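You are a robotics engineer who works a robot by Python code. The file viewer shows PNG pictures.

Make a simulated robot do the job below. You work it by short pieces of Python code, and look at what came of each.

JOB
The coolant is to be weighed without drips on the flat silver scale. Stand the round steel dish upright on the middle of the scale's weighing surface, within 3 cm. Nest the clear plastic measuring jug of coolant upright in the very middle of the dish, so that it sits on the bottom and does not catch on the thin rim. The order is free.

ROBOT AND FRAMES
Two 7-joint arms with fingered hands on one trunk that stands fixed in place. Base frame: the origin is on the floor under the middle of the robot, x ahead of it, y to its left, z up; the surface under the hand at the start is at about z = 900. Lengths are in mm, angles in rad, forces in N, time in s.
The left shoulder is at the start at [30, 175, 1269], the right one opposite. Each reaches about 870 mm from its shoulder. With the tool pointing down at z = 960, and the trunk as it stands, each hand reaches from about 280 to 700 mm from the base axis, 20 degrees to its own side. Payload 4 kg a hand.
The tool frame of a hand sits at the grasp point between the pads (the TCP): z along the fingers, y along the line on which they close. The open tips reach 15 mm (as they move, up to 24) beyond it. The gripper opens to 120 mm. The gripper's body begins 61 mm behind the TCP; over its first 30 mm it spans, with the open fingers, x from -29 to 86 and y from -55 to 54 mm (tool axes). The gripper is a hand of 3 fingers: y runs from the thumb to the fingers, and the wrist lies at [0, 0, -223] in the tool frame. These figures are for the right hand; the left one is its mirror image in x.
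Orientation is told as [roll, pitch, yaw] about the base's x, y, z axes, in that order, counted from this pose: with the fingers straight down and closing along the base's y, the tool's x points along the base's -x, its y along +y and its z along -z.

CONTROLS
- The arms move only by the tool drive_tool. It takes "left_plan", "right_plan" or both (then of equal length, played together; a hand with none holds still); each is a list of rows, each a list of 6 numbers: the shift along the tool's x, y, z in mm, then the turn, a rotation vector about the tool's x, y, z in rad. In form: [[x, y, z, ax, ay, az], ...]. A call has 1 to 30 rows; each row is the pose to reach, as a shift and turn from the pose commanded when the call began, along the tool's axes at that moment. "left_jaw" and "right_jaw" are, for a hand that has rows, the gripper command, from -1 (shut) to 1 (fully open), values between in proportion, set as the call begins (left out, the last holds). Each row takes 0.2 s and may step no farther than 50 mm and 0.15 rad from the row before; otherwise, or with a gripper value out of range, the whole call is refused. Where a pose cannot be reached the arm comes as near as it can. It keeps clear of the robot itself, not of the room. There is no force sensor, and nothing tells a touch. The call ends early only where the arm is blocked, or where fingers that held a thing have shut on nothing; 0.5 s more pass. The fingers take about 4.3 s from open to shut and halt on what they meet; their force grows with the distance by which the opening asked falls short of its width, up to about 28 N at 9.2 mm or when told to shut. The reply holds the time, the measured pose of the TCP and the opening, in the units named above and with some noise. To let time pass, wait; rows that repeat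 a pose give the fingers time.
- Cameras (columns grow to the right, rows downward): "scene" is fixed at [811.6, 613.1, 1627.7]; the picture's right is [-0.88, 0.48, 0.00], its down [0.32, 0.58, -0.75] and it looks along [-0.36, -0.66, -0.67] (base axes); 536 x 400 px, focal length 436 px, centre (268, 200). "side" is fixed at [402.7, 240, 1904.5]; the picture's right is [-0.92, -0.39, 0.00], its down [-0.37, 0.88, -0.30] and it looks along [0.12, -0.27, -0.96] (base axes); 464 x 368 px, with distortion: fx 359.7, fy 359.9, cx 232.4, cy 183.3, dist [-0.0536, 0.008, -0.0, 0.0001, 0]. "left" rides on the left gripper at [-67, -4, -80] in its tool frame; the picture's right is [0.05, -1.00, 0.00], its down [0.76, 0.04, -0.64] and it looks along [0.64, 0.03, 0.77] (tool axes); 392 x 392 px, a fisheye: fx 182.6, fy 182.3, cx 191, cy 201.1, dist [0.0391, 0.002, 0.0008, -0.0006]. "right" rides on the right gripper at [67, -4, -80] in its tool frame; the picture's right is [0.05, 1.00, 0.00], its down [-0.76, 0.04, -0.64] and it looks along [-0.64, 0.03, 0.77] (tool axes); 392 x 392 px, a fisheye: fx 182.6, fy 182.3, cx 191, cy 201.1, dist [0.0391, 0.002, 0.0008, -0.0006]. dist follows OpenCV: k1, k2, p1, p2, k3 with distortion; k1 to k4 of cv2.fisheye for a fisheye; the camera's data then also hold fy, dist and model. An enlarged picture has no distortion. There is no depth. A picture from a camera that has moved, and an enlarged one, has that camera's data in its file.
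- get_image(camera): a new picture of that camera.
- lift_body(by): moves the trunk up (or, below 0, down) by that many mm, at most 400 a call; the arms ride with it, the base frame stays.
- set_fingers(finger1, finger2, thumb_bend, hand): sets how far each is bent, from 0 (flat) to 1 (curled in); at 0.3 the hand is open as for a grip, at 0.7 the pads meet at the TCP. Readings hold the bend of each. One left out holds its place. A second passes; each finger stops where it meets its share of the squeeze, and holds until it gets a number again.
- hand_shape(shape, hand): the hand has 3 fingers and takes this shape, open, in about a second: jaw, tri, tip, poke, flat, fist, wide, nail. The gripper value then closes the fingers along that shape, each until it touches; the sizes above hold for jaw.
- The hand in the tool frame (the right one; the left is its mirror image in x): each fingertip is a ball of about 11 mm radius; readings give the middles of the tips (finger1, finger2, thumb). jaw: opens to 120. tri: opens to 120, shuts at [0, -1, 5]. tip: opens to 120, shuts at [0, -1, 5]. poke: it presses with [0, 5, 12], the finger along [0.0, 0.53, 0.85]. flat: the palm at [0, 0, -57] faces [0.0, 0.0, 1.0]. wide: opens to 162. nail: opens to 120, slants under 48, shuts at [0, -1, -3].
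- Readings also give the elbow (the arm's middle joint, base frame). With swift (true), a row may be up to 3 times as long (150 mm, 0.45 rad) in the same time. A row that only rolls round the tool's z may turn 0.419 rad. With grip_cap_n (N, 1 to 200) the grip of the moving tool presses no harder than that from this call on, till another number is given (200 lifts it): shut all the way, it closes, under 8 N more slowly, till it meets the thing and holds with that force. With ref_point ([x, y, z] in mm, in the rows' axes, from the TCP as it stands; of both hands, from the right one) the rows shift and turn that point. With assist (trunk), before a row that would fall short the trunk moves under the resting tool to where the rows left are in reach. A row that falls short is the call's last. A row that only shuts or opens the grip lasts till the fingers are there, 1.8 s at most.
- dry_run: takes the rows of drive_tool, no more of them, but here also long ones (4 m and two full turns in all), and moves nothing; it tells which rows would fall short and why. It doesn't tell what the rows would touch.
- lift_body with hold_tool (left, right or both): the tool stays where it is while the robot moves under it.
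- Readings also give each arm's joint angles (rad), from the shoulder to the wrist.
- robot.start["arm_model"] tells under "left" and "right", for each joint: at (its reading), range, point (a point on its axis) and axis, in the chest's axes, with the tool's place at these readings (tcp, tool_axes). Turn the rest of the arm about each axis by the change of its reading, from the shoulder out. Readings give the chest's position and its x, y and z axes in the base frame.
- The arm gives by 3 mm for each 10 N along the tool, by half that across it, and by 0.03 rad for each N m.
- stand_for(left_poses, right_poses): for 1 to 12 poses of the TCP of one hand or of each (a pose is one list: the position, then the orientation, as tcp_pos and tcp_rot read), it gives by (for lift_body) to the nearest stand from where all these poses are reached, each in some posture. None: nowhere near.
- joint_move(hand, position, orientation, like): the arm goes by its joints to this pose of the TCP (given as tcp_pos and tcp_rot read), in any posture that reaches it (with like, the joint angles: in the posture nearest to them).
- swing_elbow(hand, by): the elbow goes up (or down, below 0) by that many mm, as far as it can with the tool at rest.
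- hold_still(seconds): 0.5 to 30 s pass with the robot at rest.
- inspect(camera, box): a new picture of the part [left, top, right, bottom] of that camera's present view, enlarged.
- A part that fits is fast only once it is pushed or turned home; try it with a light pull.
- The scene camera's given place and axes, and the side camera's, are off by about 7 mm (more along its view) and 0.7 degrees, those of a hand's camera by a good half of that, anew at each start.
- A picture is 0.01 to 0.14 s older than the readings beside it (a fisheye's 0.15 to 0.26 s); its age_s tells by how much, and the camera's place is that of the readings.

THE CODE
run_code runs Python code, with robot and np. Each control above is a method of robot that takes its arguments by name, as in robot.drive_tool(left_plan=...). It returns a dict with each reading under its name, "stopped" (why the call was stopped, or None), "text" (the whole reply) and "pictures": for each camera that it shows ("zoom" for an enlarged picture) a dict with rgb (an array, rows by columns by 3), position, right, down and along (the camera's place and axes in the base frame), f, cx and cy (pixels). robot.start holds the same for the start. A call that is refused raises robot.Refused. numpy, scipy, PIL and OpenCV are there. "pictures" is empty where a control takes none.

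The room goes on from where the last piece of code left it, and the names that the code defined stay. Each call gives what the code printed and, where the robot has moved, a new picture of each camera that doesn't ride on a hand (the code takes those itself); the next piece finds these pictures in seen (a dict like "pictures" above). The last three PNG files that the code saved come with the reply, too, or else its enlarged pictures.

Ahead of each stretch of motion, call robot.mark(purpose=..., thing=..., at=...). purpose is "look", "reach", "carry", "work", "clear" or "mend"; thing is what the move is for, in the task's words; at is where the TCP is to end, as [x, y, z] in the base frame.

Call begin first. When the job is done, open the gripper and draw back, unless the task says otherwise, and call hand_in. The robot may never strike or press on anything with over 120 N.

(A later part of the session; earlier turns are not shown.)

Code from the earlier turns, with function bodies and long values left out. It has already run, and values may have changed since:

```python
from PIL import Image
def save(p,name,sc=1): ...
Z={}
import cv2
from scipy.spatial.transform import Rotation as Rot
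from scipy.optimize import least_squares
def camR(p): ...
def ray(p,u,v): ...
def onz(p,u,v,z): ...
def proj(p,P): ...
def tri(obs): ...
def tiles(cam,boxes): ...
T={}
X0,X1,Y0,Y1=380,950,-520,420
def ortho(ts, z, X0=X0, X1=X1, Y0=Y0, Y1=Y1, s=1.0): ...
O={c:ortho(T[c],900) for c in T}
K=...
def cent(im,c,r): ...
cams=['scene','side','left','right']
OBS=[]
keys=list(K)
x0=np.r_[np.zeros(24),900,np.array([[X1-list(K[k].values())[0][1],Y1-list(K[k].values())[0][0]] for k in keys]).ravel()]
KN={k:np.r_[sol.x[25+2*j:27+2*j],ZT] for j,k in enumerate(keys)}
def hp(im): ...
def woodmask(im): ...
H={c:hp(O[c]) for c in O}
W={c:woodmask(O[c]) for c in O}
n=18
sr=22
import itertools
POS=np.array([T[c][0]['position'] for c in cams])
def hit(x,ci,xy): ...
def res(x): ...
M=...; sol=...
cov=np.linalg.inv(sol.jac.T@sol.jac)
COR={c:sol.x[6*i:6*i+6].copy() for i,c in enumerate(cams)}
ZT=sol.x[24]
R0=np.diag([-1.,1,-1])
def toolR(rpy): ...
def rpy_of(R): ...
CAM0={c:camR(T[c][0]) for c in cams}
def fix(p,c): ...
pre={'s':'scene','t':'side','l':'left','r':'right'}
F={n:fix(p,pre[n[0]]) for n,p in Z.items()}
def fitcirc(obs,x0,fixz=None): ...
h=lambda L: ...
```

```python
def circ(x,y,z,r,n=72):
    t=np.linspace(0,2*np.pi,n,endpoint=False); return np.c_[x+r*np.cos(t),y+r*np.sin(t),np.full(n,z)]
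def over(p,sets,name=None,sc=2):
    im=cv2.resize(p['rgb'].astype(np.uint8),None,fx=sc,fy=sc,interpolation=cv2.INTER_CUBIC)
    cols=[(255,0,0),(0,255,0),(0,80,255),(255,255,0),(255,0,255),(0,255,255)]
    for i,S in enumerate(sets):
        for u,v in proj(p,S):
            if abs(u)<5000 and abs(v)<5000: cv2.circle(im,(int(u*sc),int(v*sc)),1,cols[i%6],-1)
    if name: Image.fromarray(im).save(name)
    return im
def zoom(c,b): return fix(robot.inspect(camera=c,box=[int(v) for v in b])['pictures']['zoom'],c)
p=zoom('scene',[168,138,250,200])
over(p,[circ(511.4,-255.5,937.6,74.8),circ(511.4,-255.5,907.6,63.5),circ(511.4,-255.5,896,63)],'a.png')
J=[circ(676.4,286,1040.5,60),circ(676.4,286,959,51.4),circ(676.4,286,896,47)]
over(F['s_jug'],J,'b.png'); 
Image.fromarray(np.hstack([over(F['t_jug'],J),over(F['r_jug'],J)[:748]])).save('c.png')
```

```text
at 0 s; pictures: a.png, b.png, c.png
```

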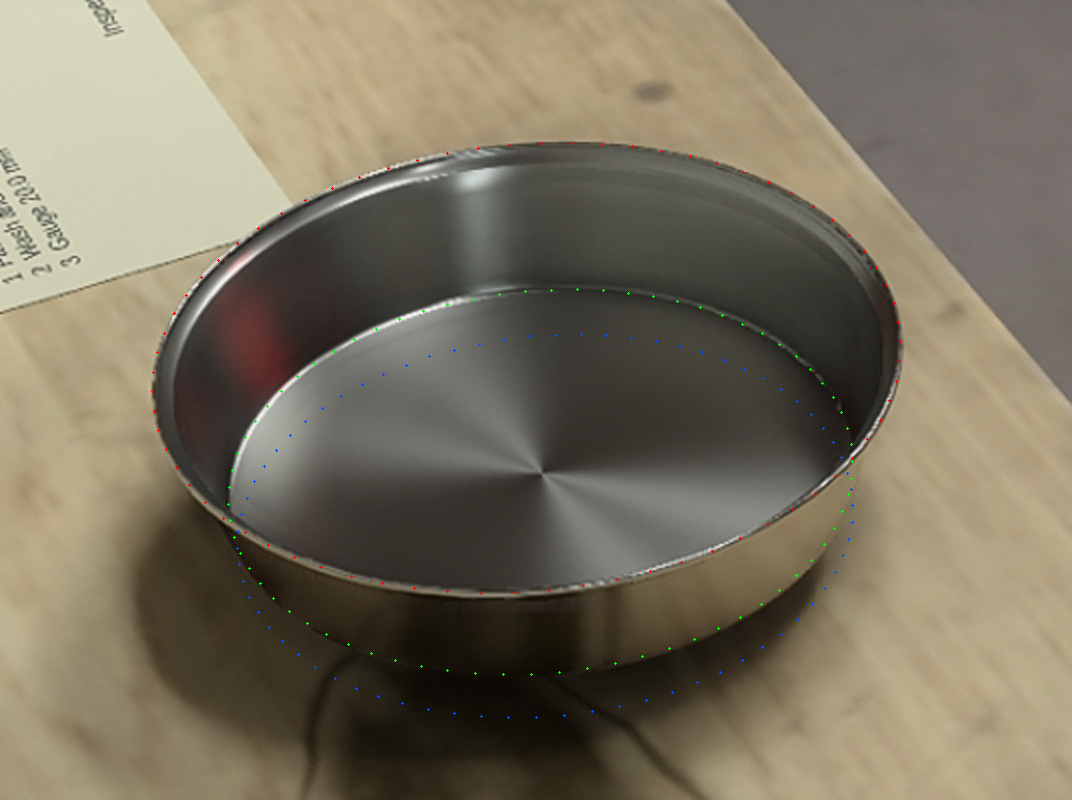

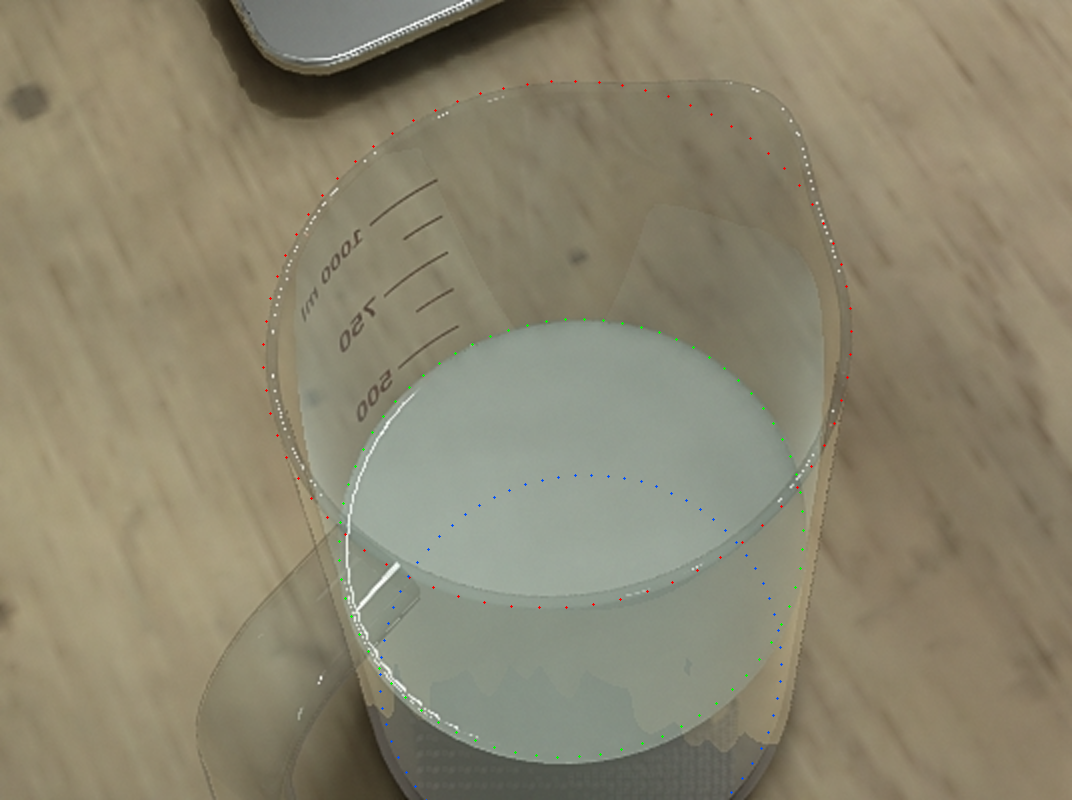

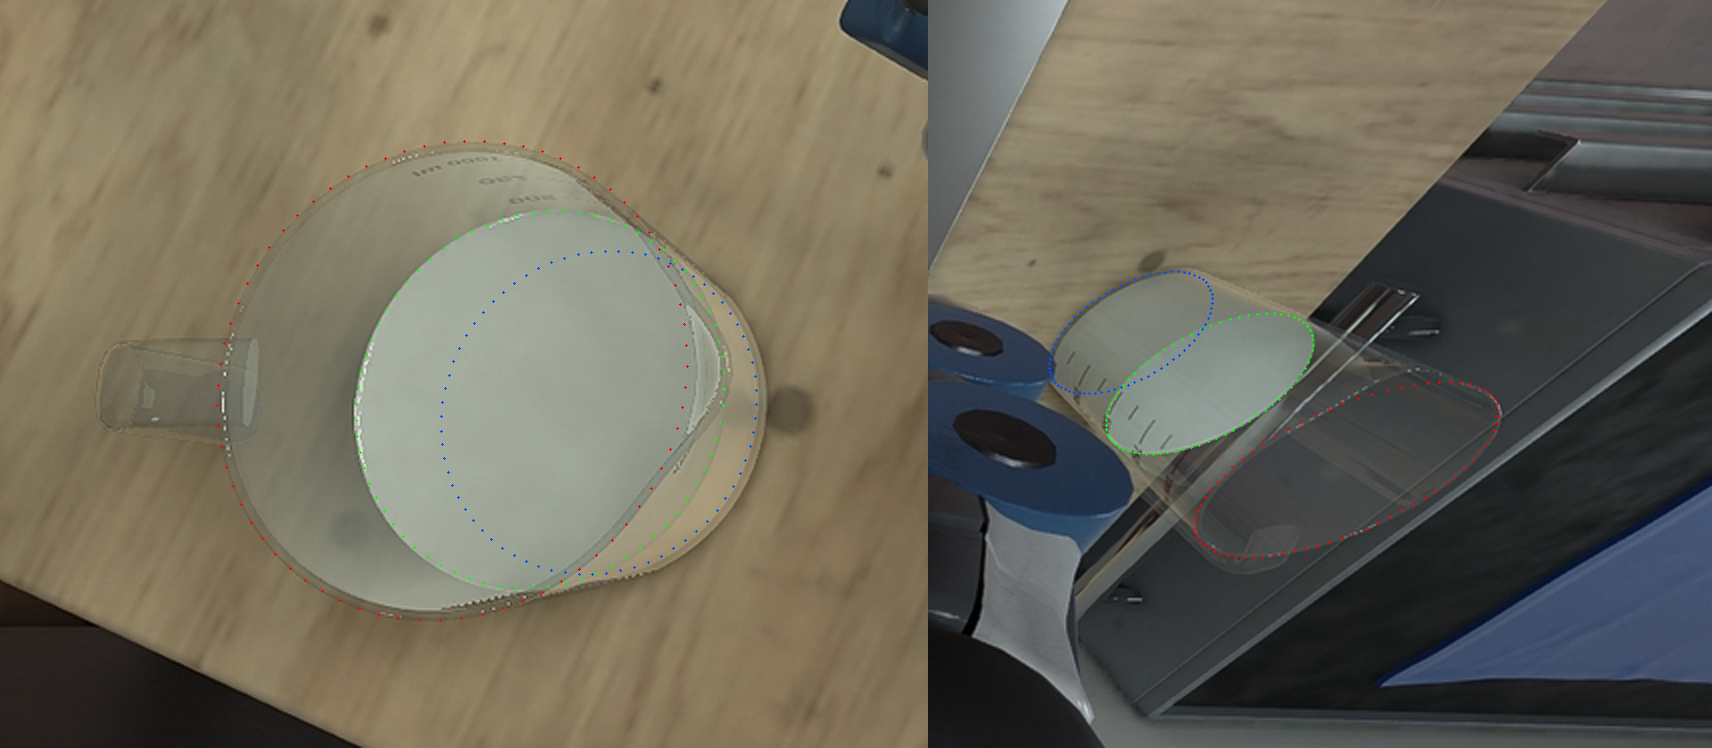

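```python
TF={c:[fix(p,c) for p in T[c]] for c in T}
a=ortho(TF['scene'],914,440,700,-80,140,3); b=ortho(TF['left'],914,440,700,-80,140,3)
Image.fromarray(np.hstack([a,b])).save('a.png')
print('spout',tri([(F['s_jug'],385,45),(F['t_jug'],366,185)]))
print('handle',onz(F['t_jug'],48,193,1020),onz(F['t_jug'],115,194,1030), 'spout',onz(F['t_jug'],366,185,1038))
p1=zoom('right',[265,150,365,300]); p2=zoom('right',[30,150,130,300])
Image.fromarray(np.hstack([over(p1,[]),over(p2,[])])).save('b.png')
p3=zoom('scene',[160,10,250,115]); p4=zoom('scene',[270,90,400,215])
Image.fromarray(np.hstack([over(p3,[]),over(p4,[])])).save('c.png')
```

```text
spout (array([ 610.63,  257.13, 1041.49]), [0.13791792885849635, 0.13791792885853893])
handle [ 768.03  325.73 1020.  ] [ 731.59  311.73 1030.  ] spout [ 611.56  257.11 1038.  ]
at 0 s; pictures: a.png, b.png
```

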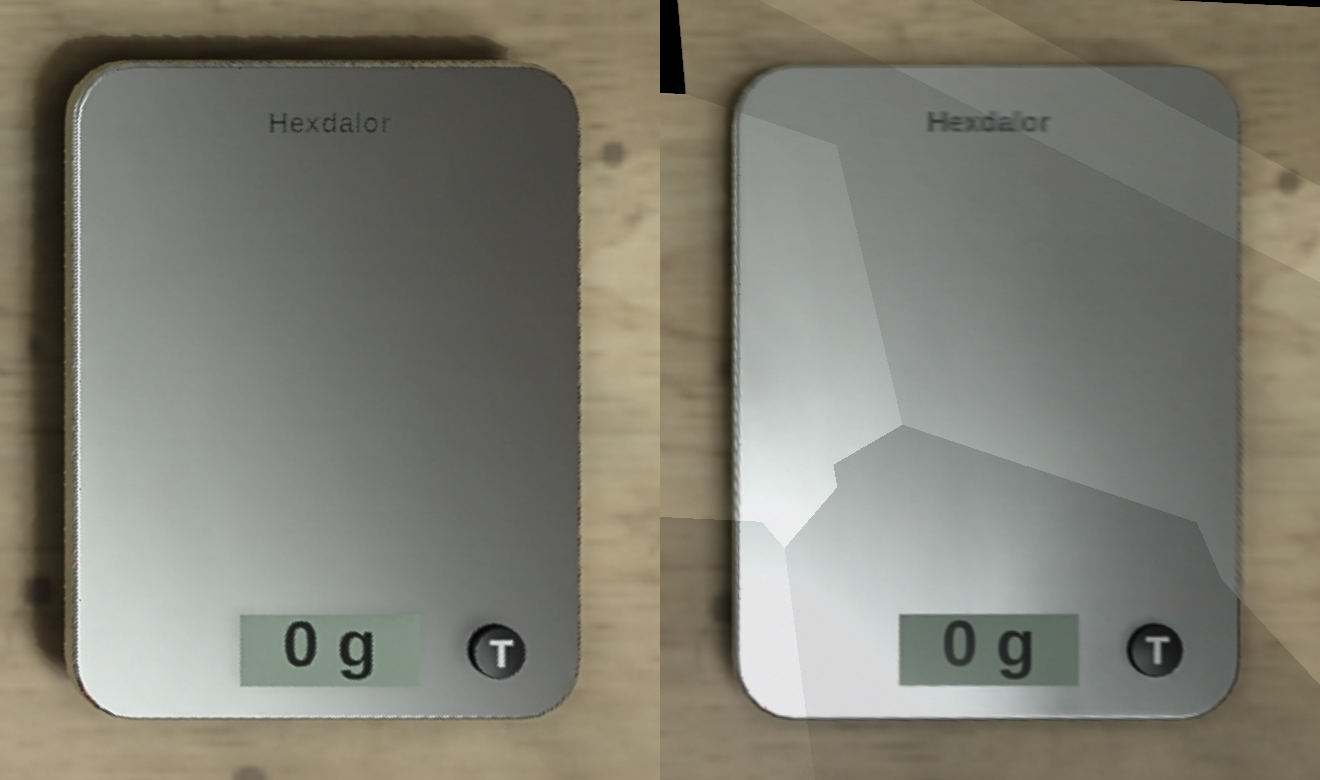

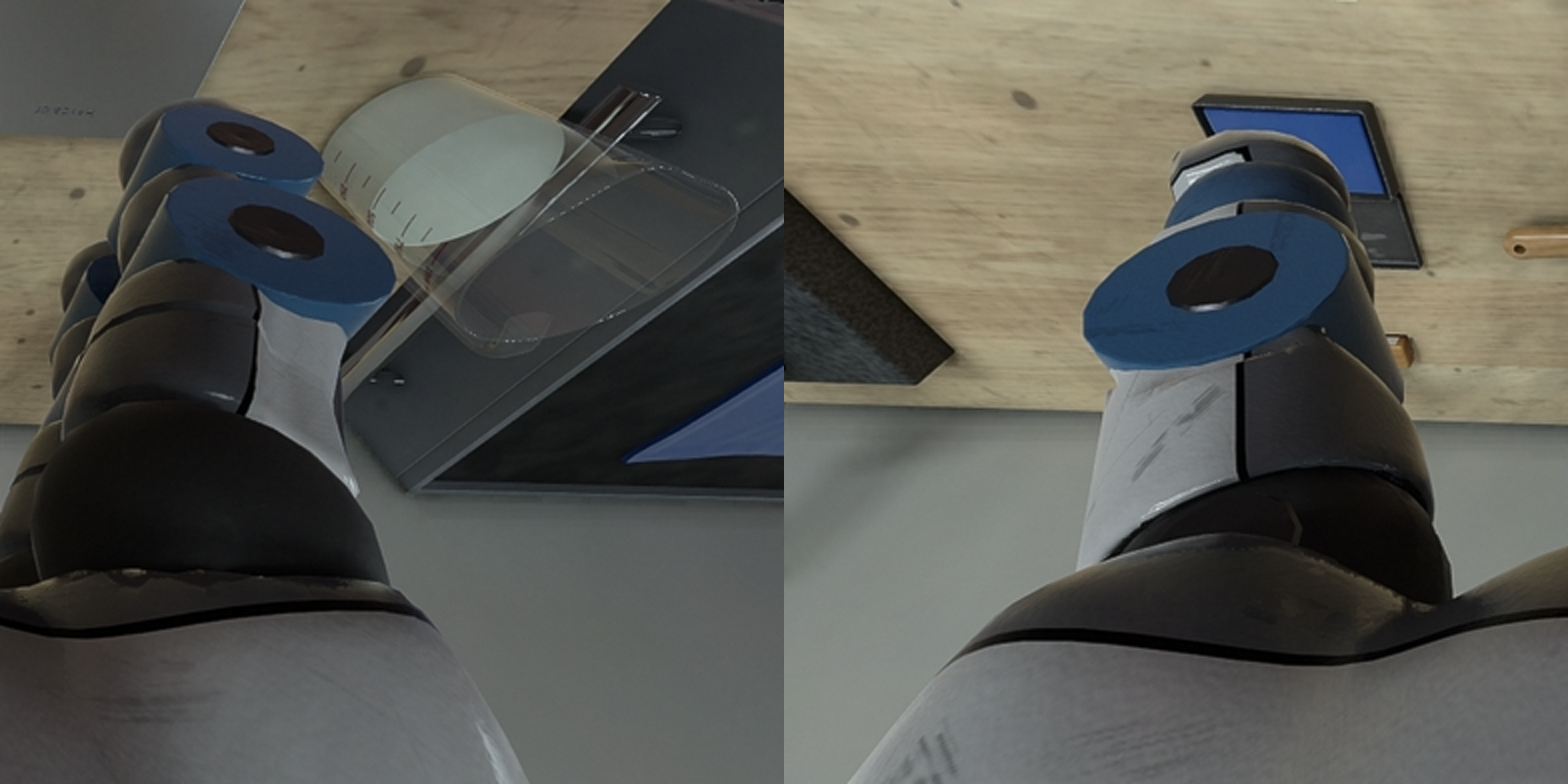

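```python
S=robot.start
def tool_pt(p,u,v,hand,xt,S):
    R=toolR(S[hand+'_tcp_rot']); t=np.array(S[hand+'_tcp_pos'])
    o,d=ray(p,u,v); o=R.T@(o-t); d=R.T@d
    return o+d*(xt-o[0])/d[0]
for u,v in [(240,137),(277,231)]: print('finger',tool_pt(p1,u/2,v/2,'right',28,S))
print('thumb',tool_pt(p2,(1223-784)/2,277/2,'right',14,S))
Image.fromarray(over(p3,[])).save('a.png');Image.fromarray(over(p4,[])).save('b.png')
```

```text
finger [28.   65.25 -3.16]
finger [ 28.    57.01 -25.19]
thumb [ 14.   -57.8  -23.38]
at 0 s; pictures: a.png, b.png
```

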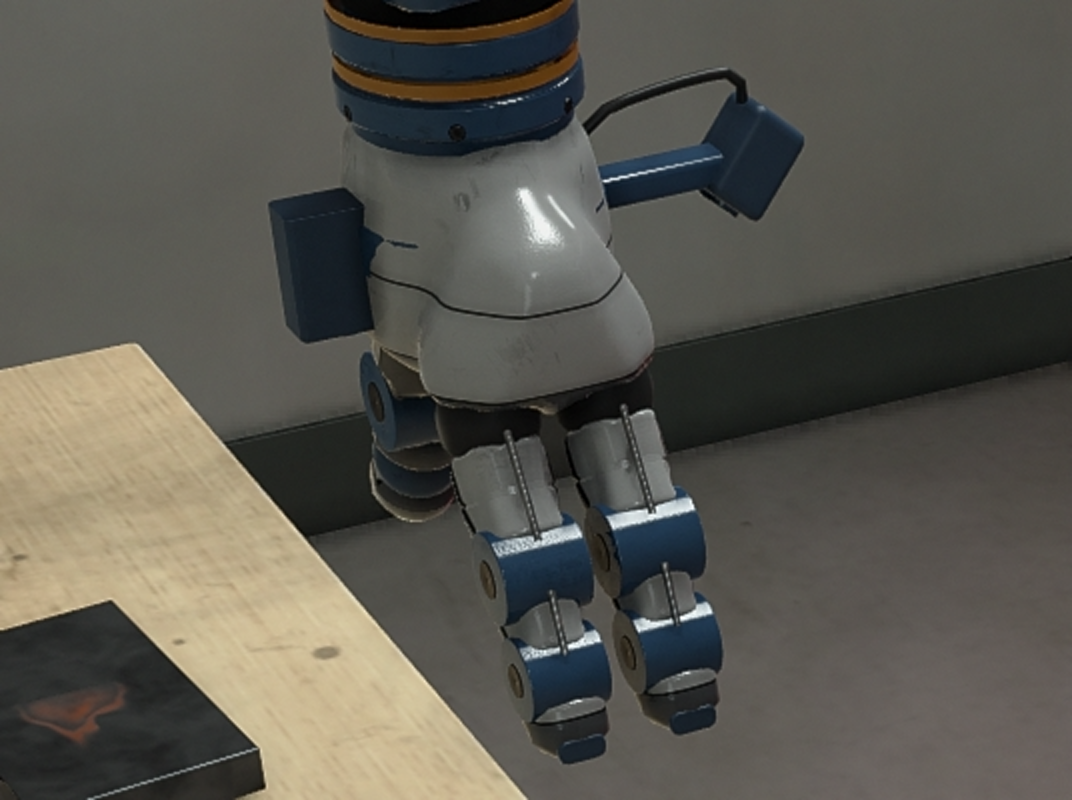

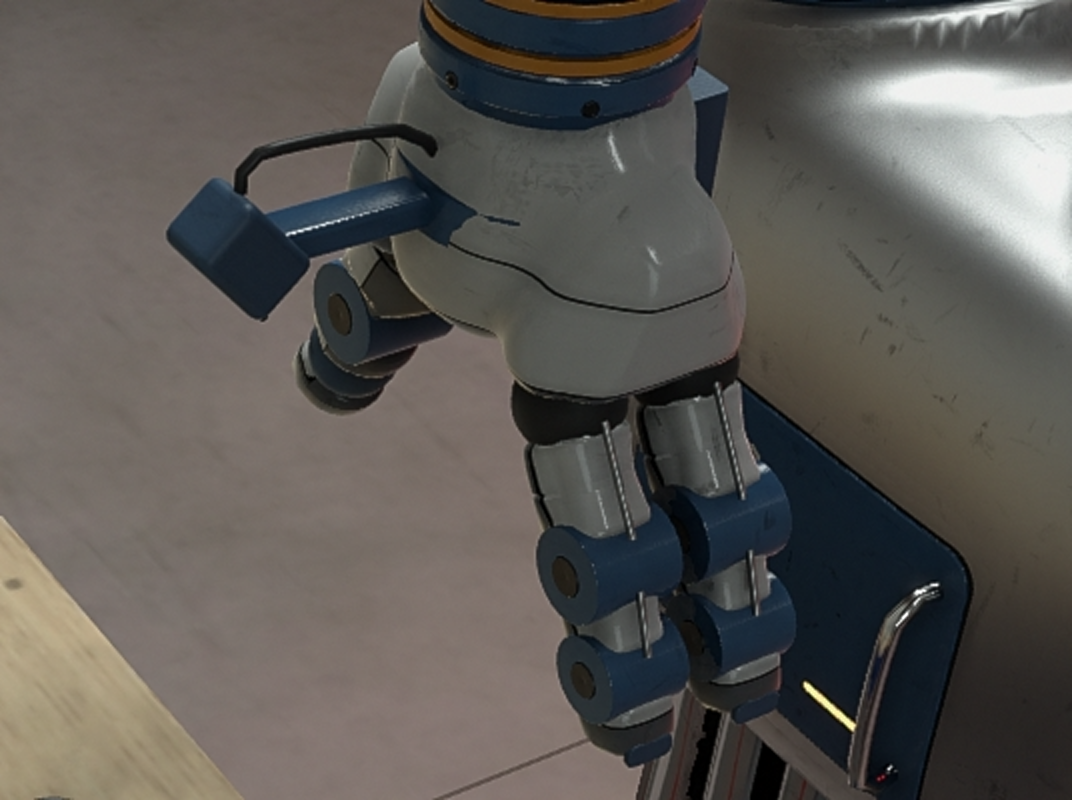

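```python
def tips(S,hand):
    return np.array(S[hand+'_tcp_pos'])+np.array(S[hand+'_fingertips'])@toolR(S[hand+'_tcp_rot']).T
def ball(p,c,r,n=36):
    d=c-p['position']; d/=np.linalg.norm(d); a=np.cross(d,[0.1,0.2,1]); a/=np.linalg.norm(a); b=np.cross(d,a)
    t=np.linspace(0,2*np.pi,n,endpoint=False); return np.vstack([c,c+r*(np.outer(np.cos(t),a)+np.outer(np.sin(t),b))])
BASEP={c:fix(robot.start['pictures'][c],c) for c in ('scene','side')}
def zoomat(c,P,half):
    u,v=proj(BASEP[c],P)[0]; Hh,Ww=BASEP[c]['rgb'].shape[:2]
    k=half*BASEP[c]['f']/((np.array(P)-BASEP[c]['position'])@BASEP[c]['along']); kx=k*Ww/Hh
    u=np.clip(u,kx,Ww-kx); v=np.clip(v,k,Hh-k)
    return zoom(c,[u-kx,v-k,u+kx,v+k])
def side_by(ims,name):
    hh=max(i.shape[0] for i in ims)
    Image.fromarray(np.hstack([np.pad(i,((0,hh-i.shape[0]),(0,0),(0,0))) for i in ims])).save(name)
for hand,nm in (('right','a.png'),('left','b.png')):
    tp=tips(S,hand); ims=[]
    for c in('scene','side'):
        p=zoomat(c,tp[:2].mean(0)+[0,0,15],50)
        ims.append(over(p,[ball(p,t,r) for t,r in zip(tp,(10,10,12))],sc=1.7))
    side_by(ims,nm)
```

```text
at 0 s; pictures: a.png, b.png
```

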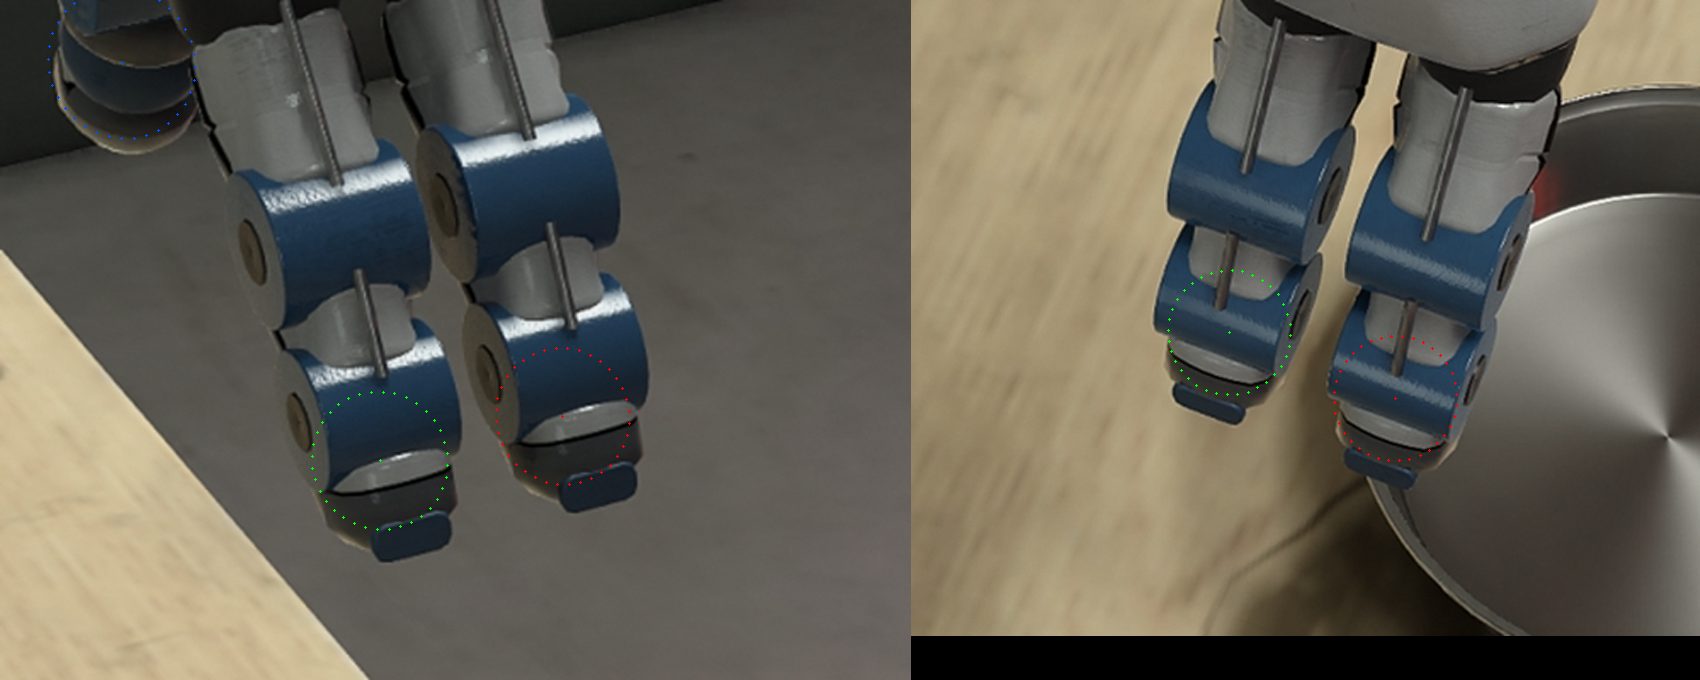

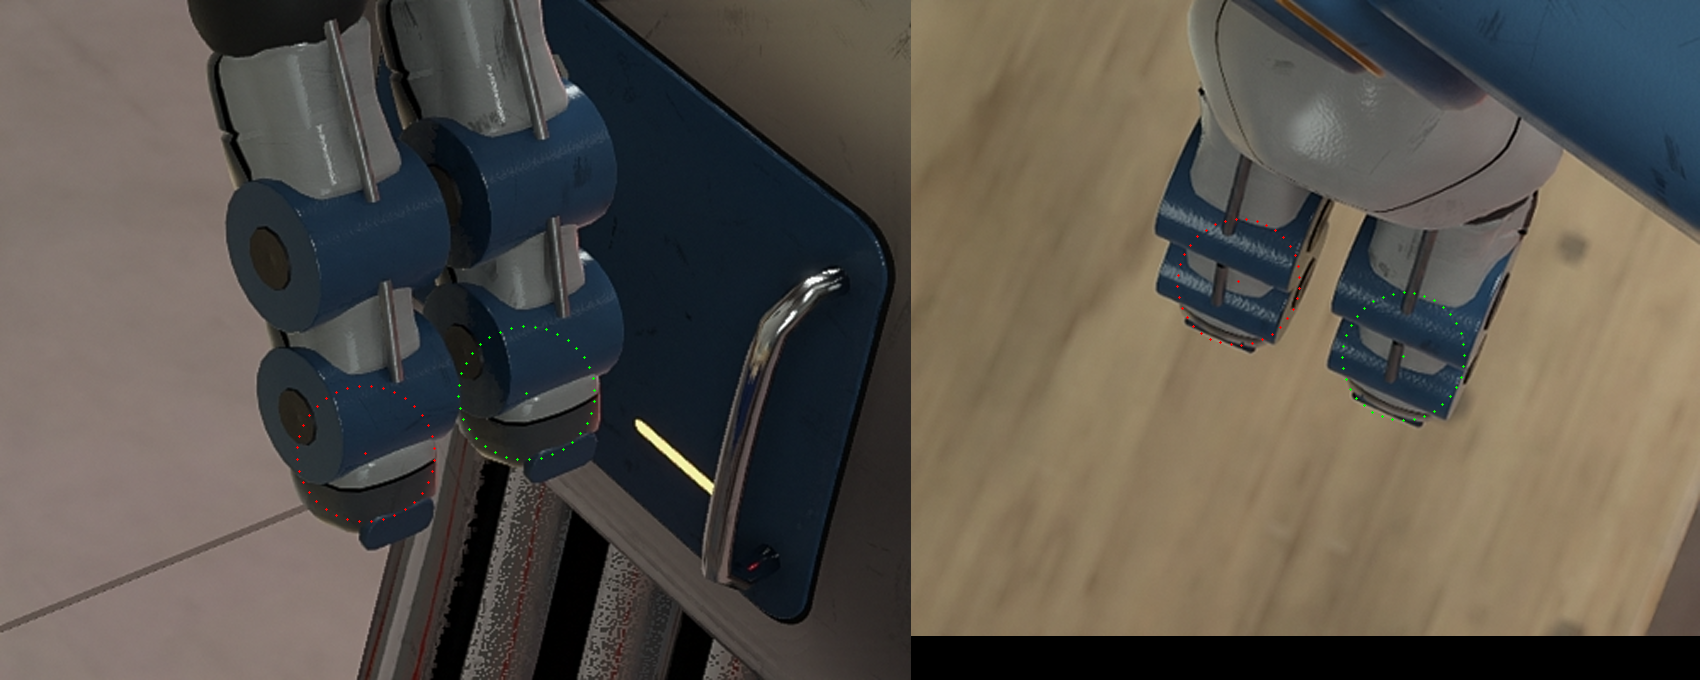

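```python
print('flare',fitcirc([(p_,pts) for p_,pts in [(F['t_dish'],h([(724,400),(470,143),(650,208)])),(F['r_dish'],h([(430,233),(243,430),(300,272)])),(F['s_dish'],[(280,95),(200,107),(340,107)])]],[511,-255,933,71]))
CMD={h_:(np.array(S[h_+'_tcp_pos'],float),toolR([0,0,0])) for h_ in('left','right')}
from scipy.interpolate import CubicSpline
def rows_for(hand,poses):
    p0,R_=CMD[hand]
    return [[float(v) for v in np.r_[R_.T@(p-p0),Rot.from_matrix(R_.T@R).as_rotvec()]] for p,R in poses]
def bez(P,t):
    P=[np.array(p,float) for p in P]
    while len(P)>1: P=[(1-t)*a+t*b for a,b in zip(P,P[1:])]
    return P[0]
def path(hand,ctrl,R1,n,rot=(0,0.85)):
    p0,R_=CMD[hand]; R1=R_ if R1 is None else R1
    ts=np.linspace(0,1,400); C=np.array([bez([p0]+list(ctrl),t) for t in ts]); L=np.r_[0,np.cumsum(np.linalg.norm(np.diff(C,axis=0),axis=1))]+ts*1e-6
    rv=Rot.from_matrix(R_.T@R1).as_rotvec(); out=[]
    for i in range(1,n+1):
        u=i/n; s=u*u*(3-2*u); t=np.interp(s*L[-1],L,ts)
        w=np.clip((u-rot[0])/(rot[1]-rot[0]),0,1); w=w*w*(3-2*w)
        out.append((bez([p0]+list(ctrl),t),R_@Rot.from_rotvec(rv*w).as_matrix()))
    return out
def rep(r,hand):
    print('t',r['t'],'stopped',r['stopped'])
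    for k in('tcp_pos','tcp_rot','width','bend','fingertips','joint angles','elbow'): print(' ',hand,k,r[hand+'_'+k])
    print('  cmd',CMD[hand][0],np.round(rpy_of(CMD[hand][1]),3).tolist(),'chest',r['chest position'])
def go(hand,poses,jaw=None,**kw):
    global S
    a={hand+'_plan':rows_for(hand,poses)}
    if jaw is not None: a[hand+'_jaw']=jaw
    r=robot.drive_tool(**a,**kw); CMD[hand]=poses[-1]; S=r; rep(r,hand)
    if r['stopped']: print(r['text'])
    return r
def dry(hand,poses): print(robot.dry_run(**{hand+'_plan':rows_for(hand,poses)})['text'])
jw=lambda g:2*g/120-1
RD=toolR([np.radians(31),0,0]); GD=np.array([511.4,-325.4,929.]); UPD=np.array([0,-np.sin(.3),np.cos(.3)])
PRE=GD+UPD*55
P1=path('right',[PRE+UPD*110,PRE],RD,17)
dry('right',P1+[(GD,RD),(GD+[0,0,60],RD),(np.array([583,-39,990.]),RD),(np.array([583,-39,946.]),RD)])
RJ=toolR([np.radians(23),0,np.radians(-15)])
dry('left',[(np.array([660,228,1100.]),RJ),(np.array([661,231,996.]),RJ),(np.array([661,231,1080.]),RJ),(np.array([568,-25,1080.]),RJ),(np.array([568,-25,1025.]),RJ)])
```

```text
flare (array([ 511.42, -255.51,  932.31,   72.19]), np.float64(1.4635133280538213))
every row is in reach
right fingertips at the last pose, as now bent (base frame): [[567.0, 24.0, 979.0], [597.0, 24.0, 979.0], [582.0, -99.0, 907.0]]
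left hand would fall short: row 4, 5 (row 4: the arm would meet the other arm; short by 42.0 mm and 0.0 rad; the last pose is in reach with the trunk moved by 100.0 mm; with assist the robot looks for a place from which the rows are in reach)
left fingertips at the last pose, as now bent (base frame): [[599.0, 37.0, 1050.0], [570.0, 45.0, 1050.0], [551.0, -87.0, 996.0]]
at 0 s; pictures: scene, side
```

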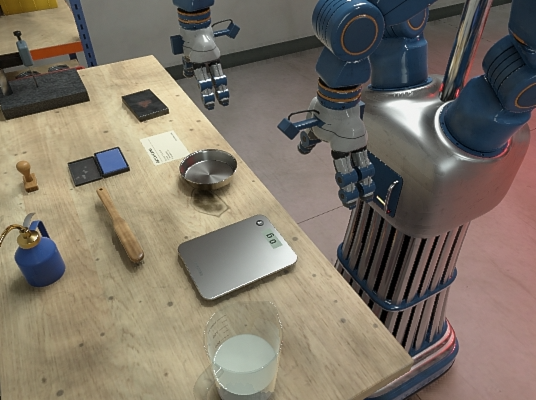

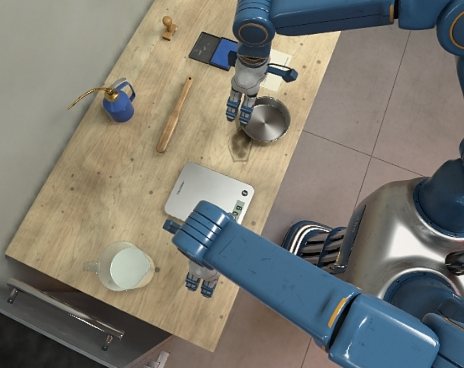

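```python
RD=toolR([np.radians(34),0,0]); GD=np.array([511.4,-326.3,929.5]); UPD=np.array([0,-np.sin(.34),np.cos(.34)])
PRE=GD+UPD*50
robot.mark(purpose='reach',thing='round steel dish',at=GD.tolist())
r=go('right',path('right',[PRE+UPD*110,PRE],RD,17),jaw=jw(22))
def look(hand,sets,center,half,nm='a.png'):
    tp=tips(S,hand); ims=[]; ps={}
    for c in('scene','side'):
        p=zoomat(c,np.array(center,float),half); ps[c]=p
        ims.append(over(p,[np.vstack([ball(p,t,r) for t,r in zip(tp,(10,10,12))])]+sets,sc=1.7))
    side_by(ims,nm); return ps
DS=[circ(511.4,-255.5,937.6,74.8),np.vstack([circ(511.4,-255.5,907.6,63.5),[511.4,-255.5,907.6]])]
ps=look('right',DS,[511,-300,950],80)
ph=fix(robot.get_image(camera='right')['pictures']['right'],'right')
over(ph,[np.vstack([ball(ph,t,r) for t,r in zip(tips(S,'right'),(10,10,12))])]+DS,'b.png',2.5);
```

```text
t 3.8 stopped None
  right tcp_pos [510.0, -343.7, 977.1]
  right tcp_rot [0.592, -0.002, 0.001]
  right width 21.6
  right bend [0.63, 0.63, 0.62]
  right fingertips [[15.2, 21.3, 5.1], [-14.9, 21.1, 4.8], [-0.5, -23.4, 2.7]]
  right joint angles [0.635, 1.009, 0.112, 1.18, 0.126, 1.091, -2.208]
  right elbow [272.6, -387.2, 1346.3]
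  cmd [ 511.4  -342.97  976.64] [0.593, 0.0, 0.0] chest [0.9, -0.9, 1268.2]
at 4 s; pictures: scene, side, a.png, b.png
```

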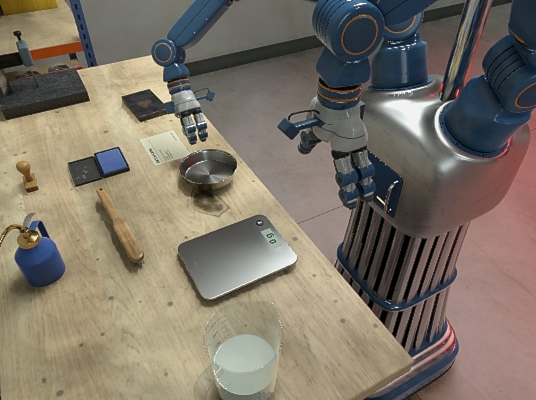

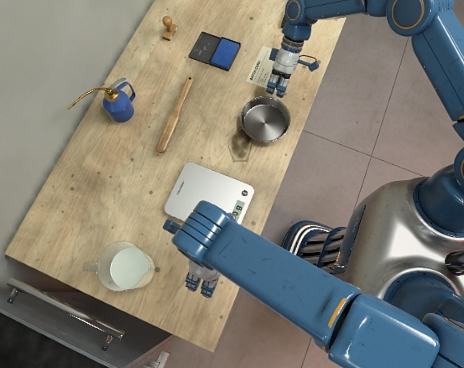

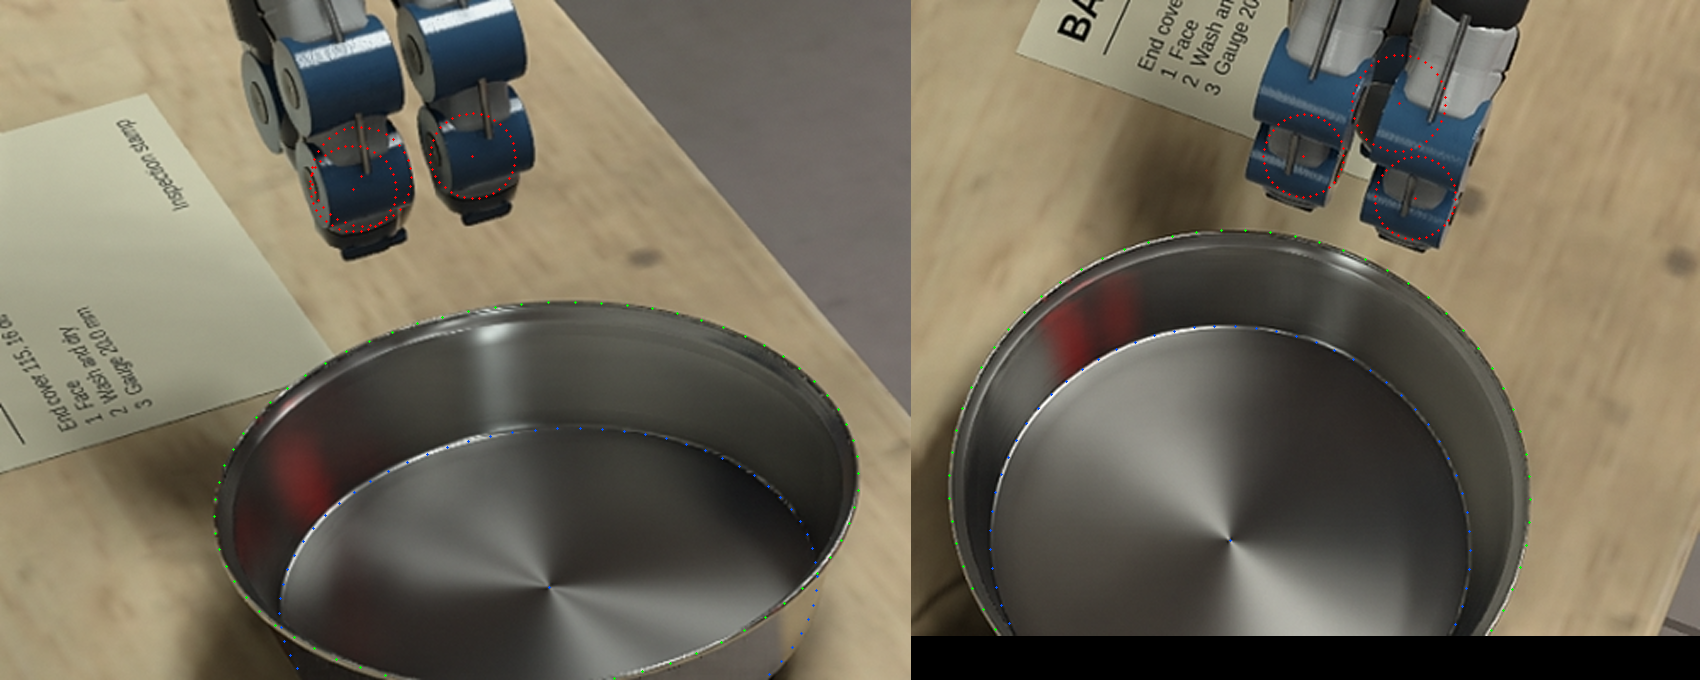

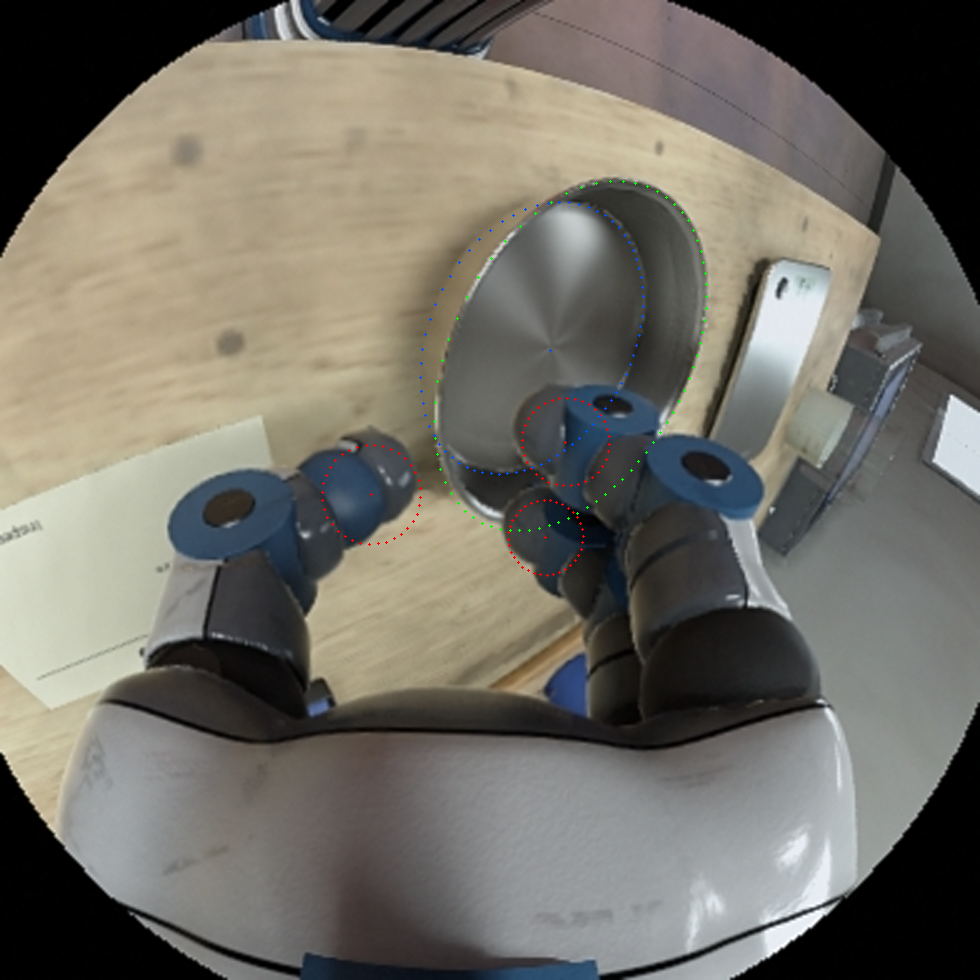

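```python
DZ=np.array([0,0,3.5])
for c in cams: COR[c][:3]+=DZ
ZT+=3.5
F={n:fix(p,pre[n[0]]) for n,p in Z.items()}; BASEP={c:fix(robot.start['pictures'][c],c) for c in ('scene','side')}
DS=[d+DZ for d in DS]
ph=fix(robot.get_image(camera='right')['pictures']['right'],'right')
for u,v in [(612,405),(706,466)]: print('finger',tool_pt(ph,u/2.5,v/2.5,'right',27.5,S))
print('thumb',tool_pt(ph,230/2.5,508/2.5,'right',14,S))
pz=zoom('right',[60,90,320,300])
over(pz,[np.vstack([ball(pz,t,r) for t,r in zip(tips(S,'right'),(10,10,12))])]+DS,'b.png',2.8);
ps=look('right',DS,[511,-320,980],60)
Rm=toolR(S['right_tcp_rot']); tm=np.array(S['right_tcp_pos'])
```

```text
finger [27.5  28.54 -2.38]
finger [ 27.5   41.66 -22.83]
thumb [ 14.   -46.61 -23.88]
at 4 s; pictures: b.png, a.png
```

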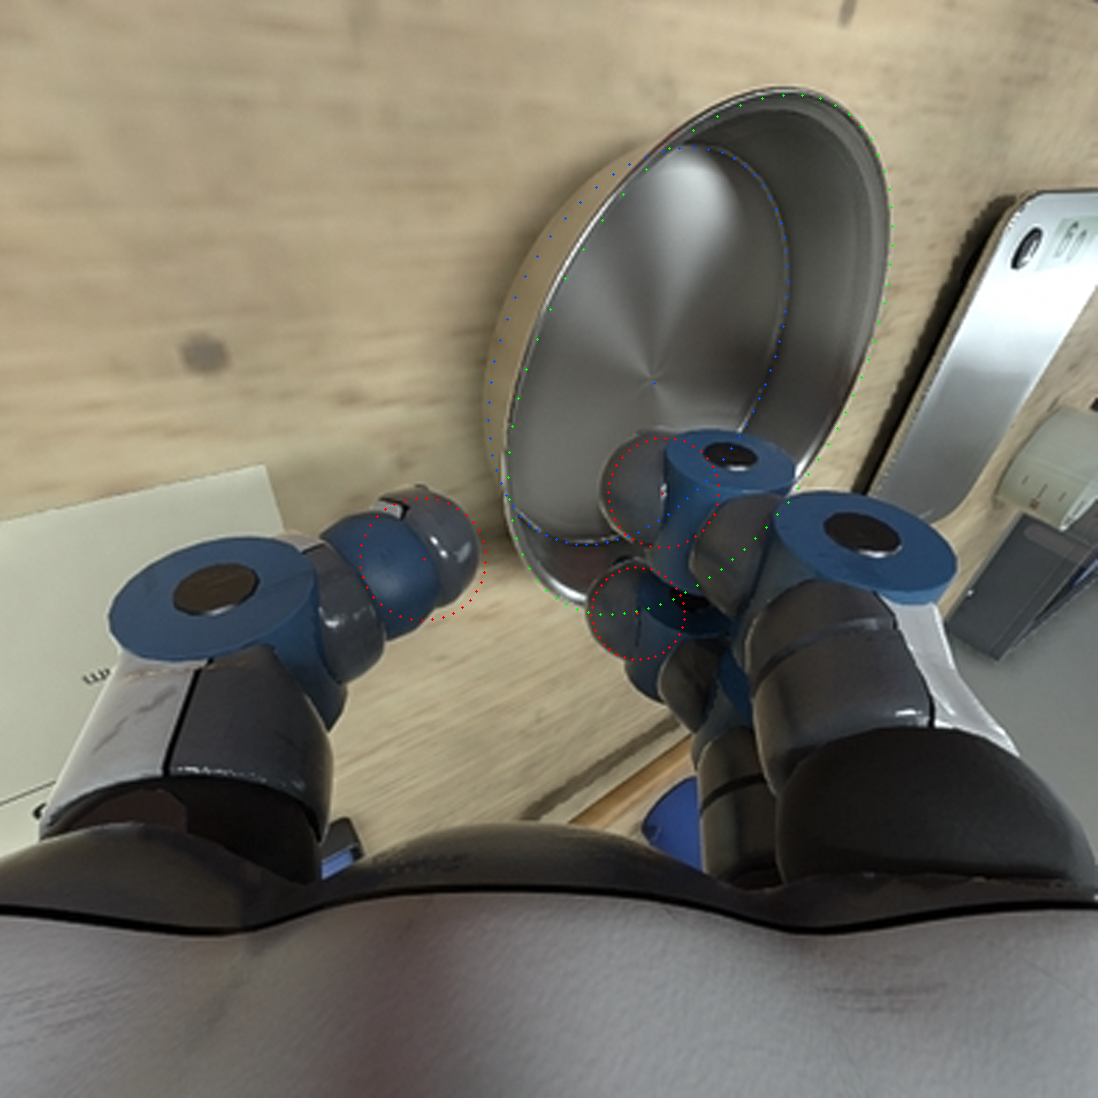

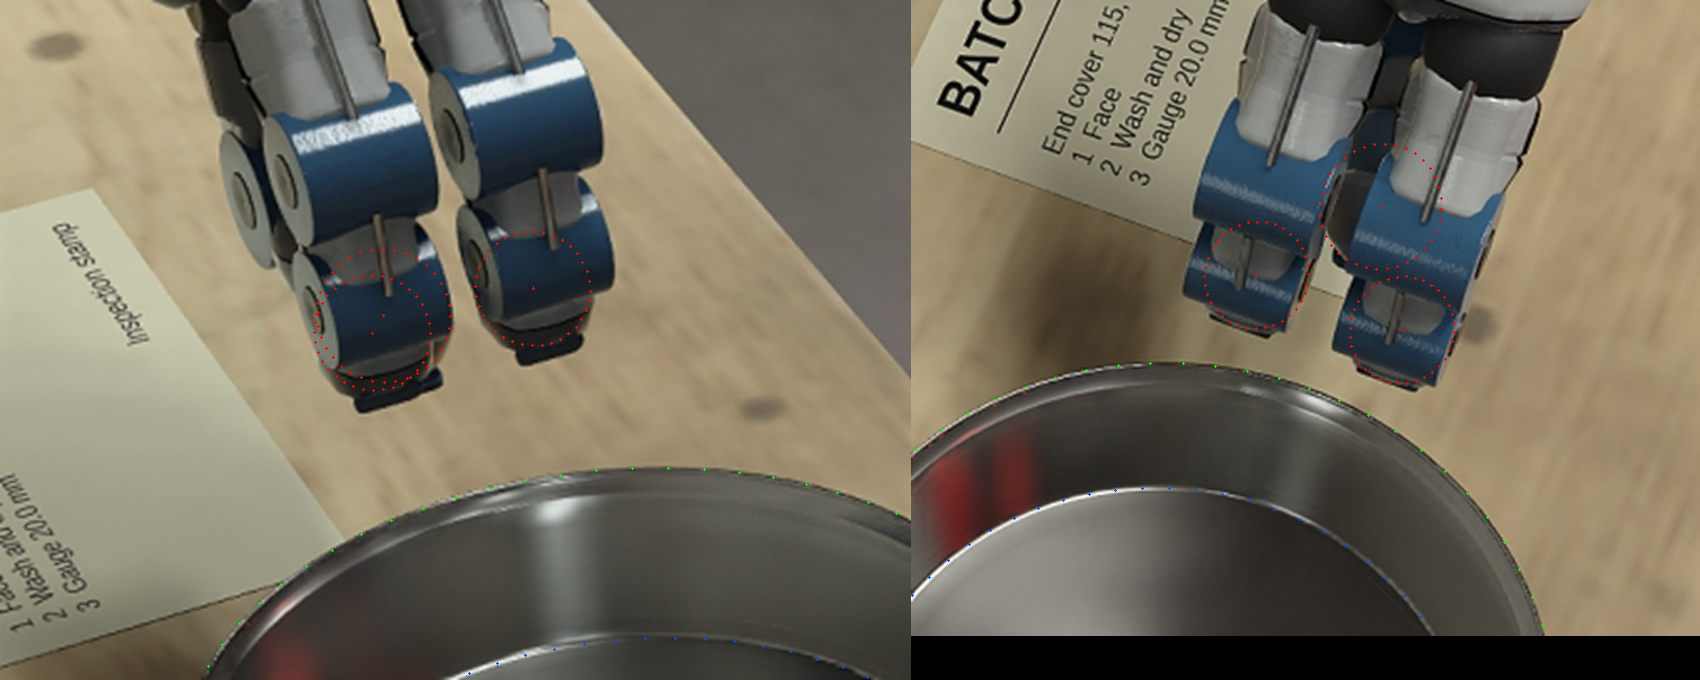

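```python
GD=np.array([511.8,-326.4,931.8])
robot.mark(purpose='reach',thing='round steel dish',at=GD.tolist())
r=go('right',path('right',[GD],None,5))
if not r['stopped']:
    r=go('right',[CMD['right']],jaw=-1)
pz=zoom('right',[60,40,340,300])
over(pz,[np.vstack([ball(pz,t,r) for t,r in zip(tips(S,'right'),(10,10,12))])]+DS,'b.png',2.5);
ps=look('right',DS,[511,-270,930],80)
```

```text
t 5.2 stopped None
  right tcp_pos [511.7, -325.6, 931.8]
  right tcp_rot [0.592, -0.002, 0.001]
  right width 21.6
  right bend [0.63, 0.63, 0.62]
  right fingertips [[15.2, 21.3, 5.1], [-14.9, 21.1, 4.8], [-0.5, -23.4, 2.7]]
  right joint angles [0.634, 1.101, 0.115, 1.161, 0.119, 1.019, -2.218]
  right elbow [284.5, -387.2, 1320.2]
  cmd [ 511.8 -326.4  931.8] [0.593, 0.0, 0.0] chest [0.8, -0.9, 1268.2]
t 6.5 stopped None
  right tcp_pos [511.9, -325.3, 932.1]
  right tcp_rot [0.592, -0.002, 0.001]
  right width 0.3
  right bend [0.66, 0.65, 0.7]
  right fingertips [[14.9, 11.1, 7.2], [-14.8, 10.9, 7.6], [0.2, -11.1, 2.6]]
  right joint angles [0.634, 1.1, 0.115, 1.162, 0.12, 1.018, -2.218]
  right elbow [284.3, -387.8, 1320.0]
  cmd [ 511.8 -326.4  931.8] [0.593, 0.0, 0.0] chest [1.0, -0.9, 1268.2]
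at 7 s; pictures: scene, side, b.png, a.png
```

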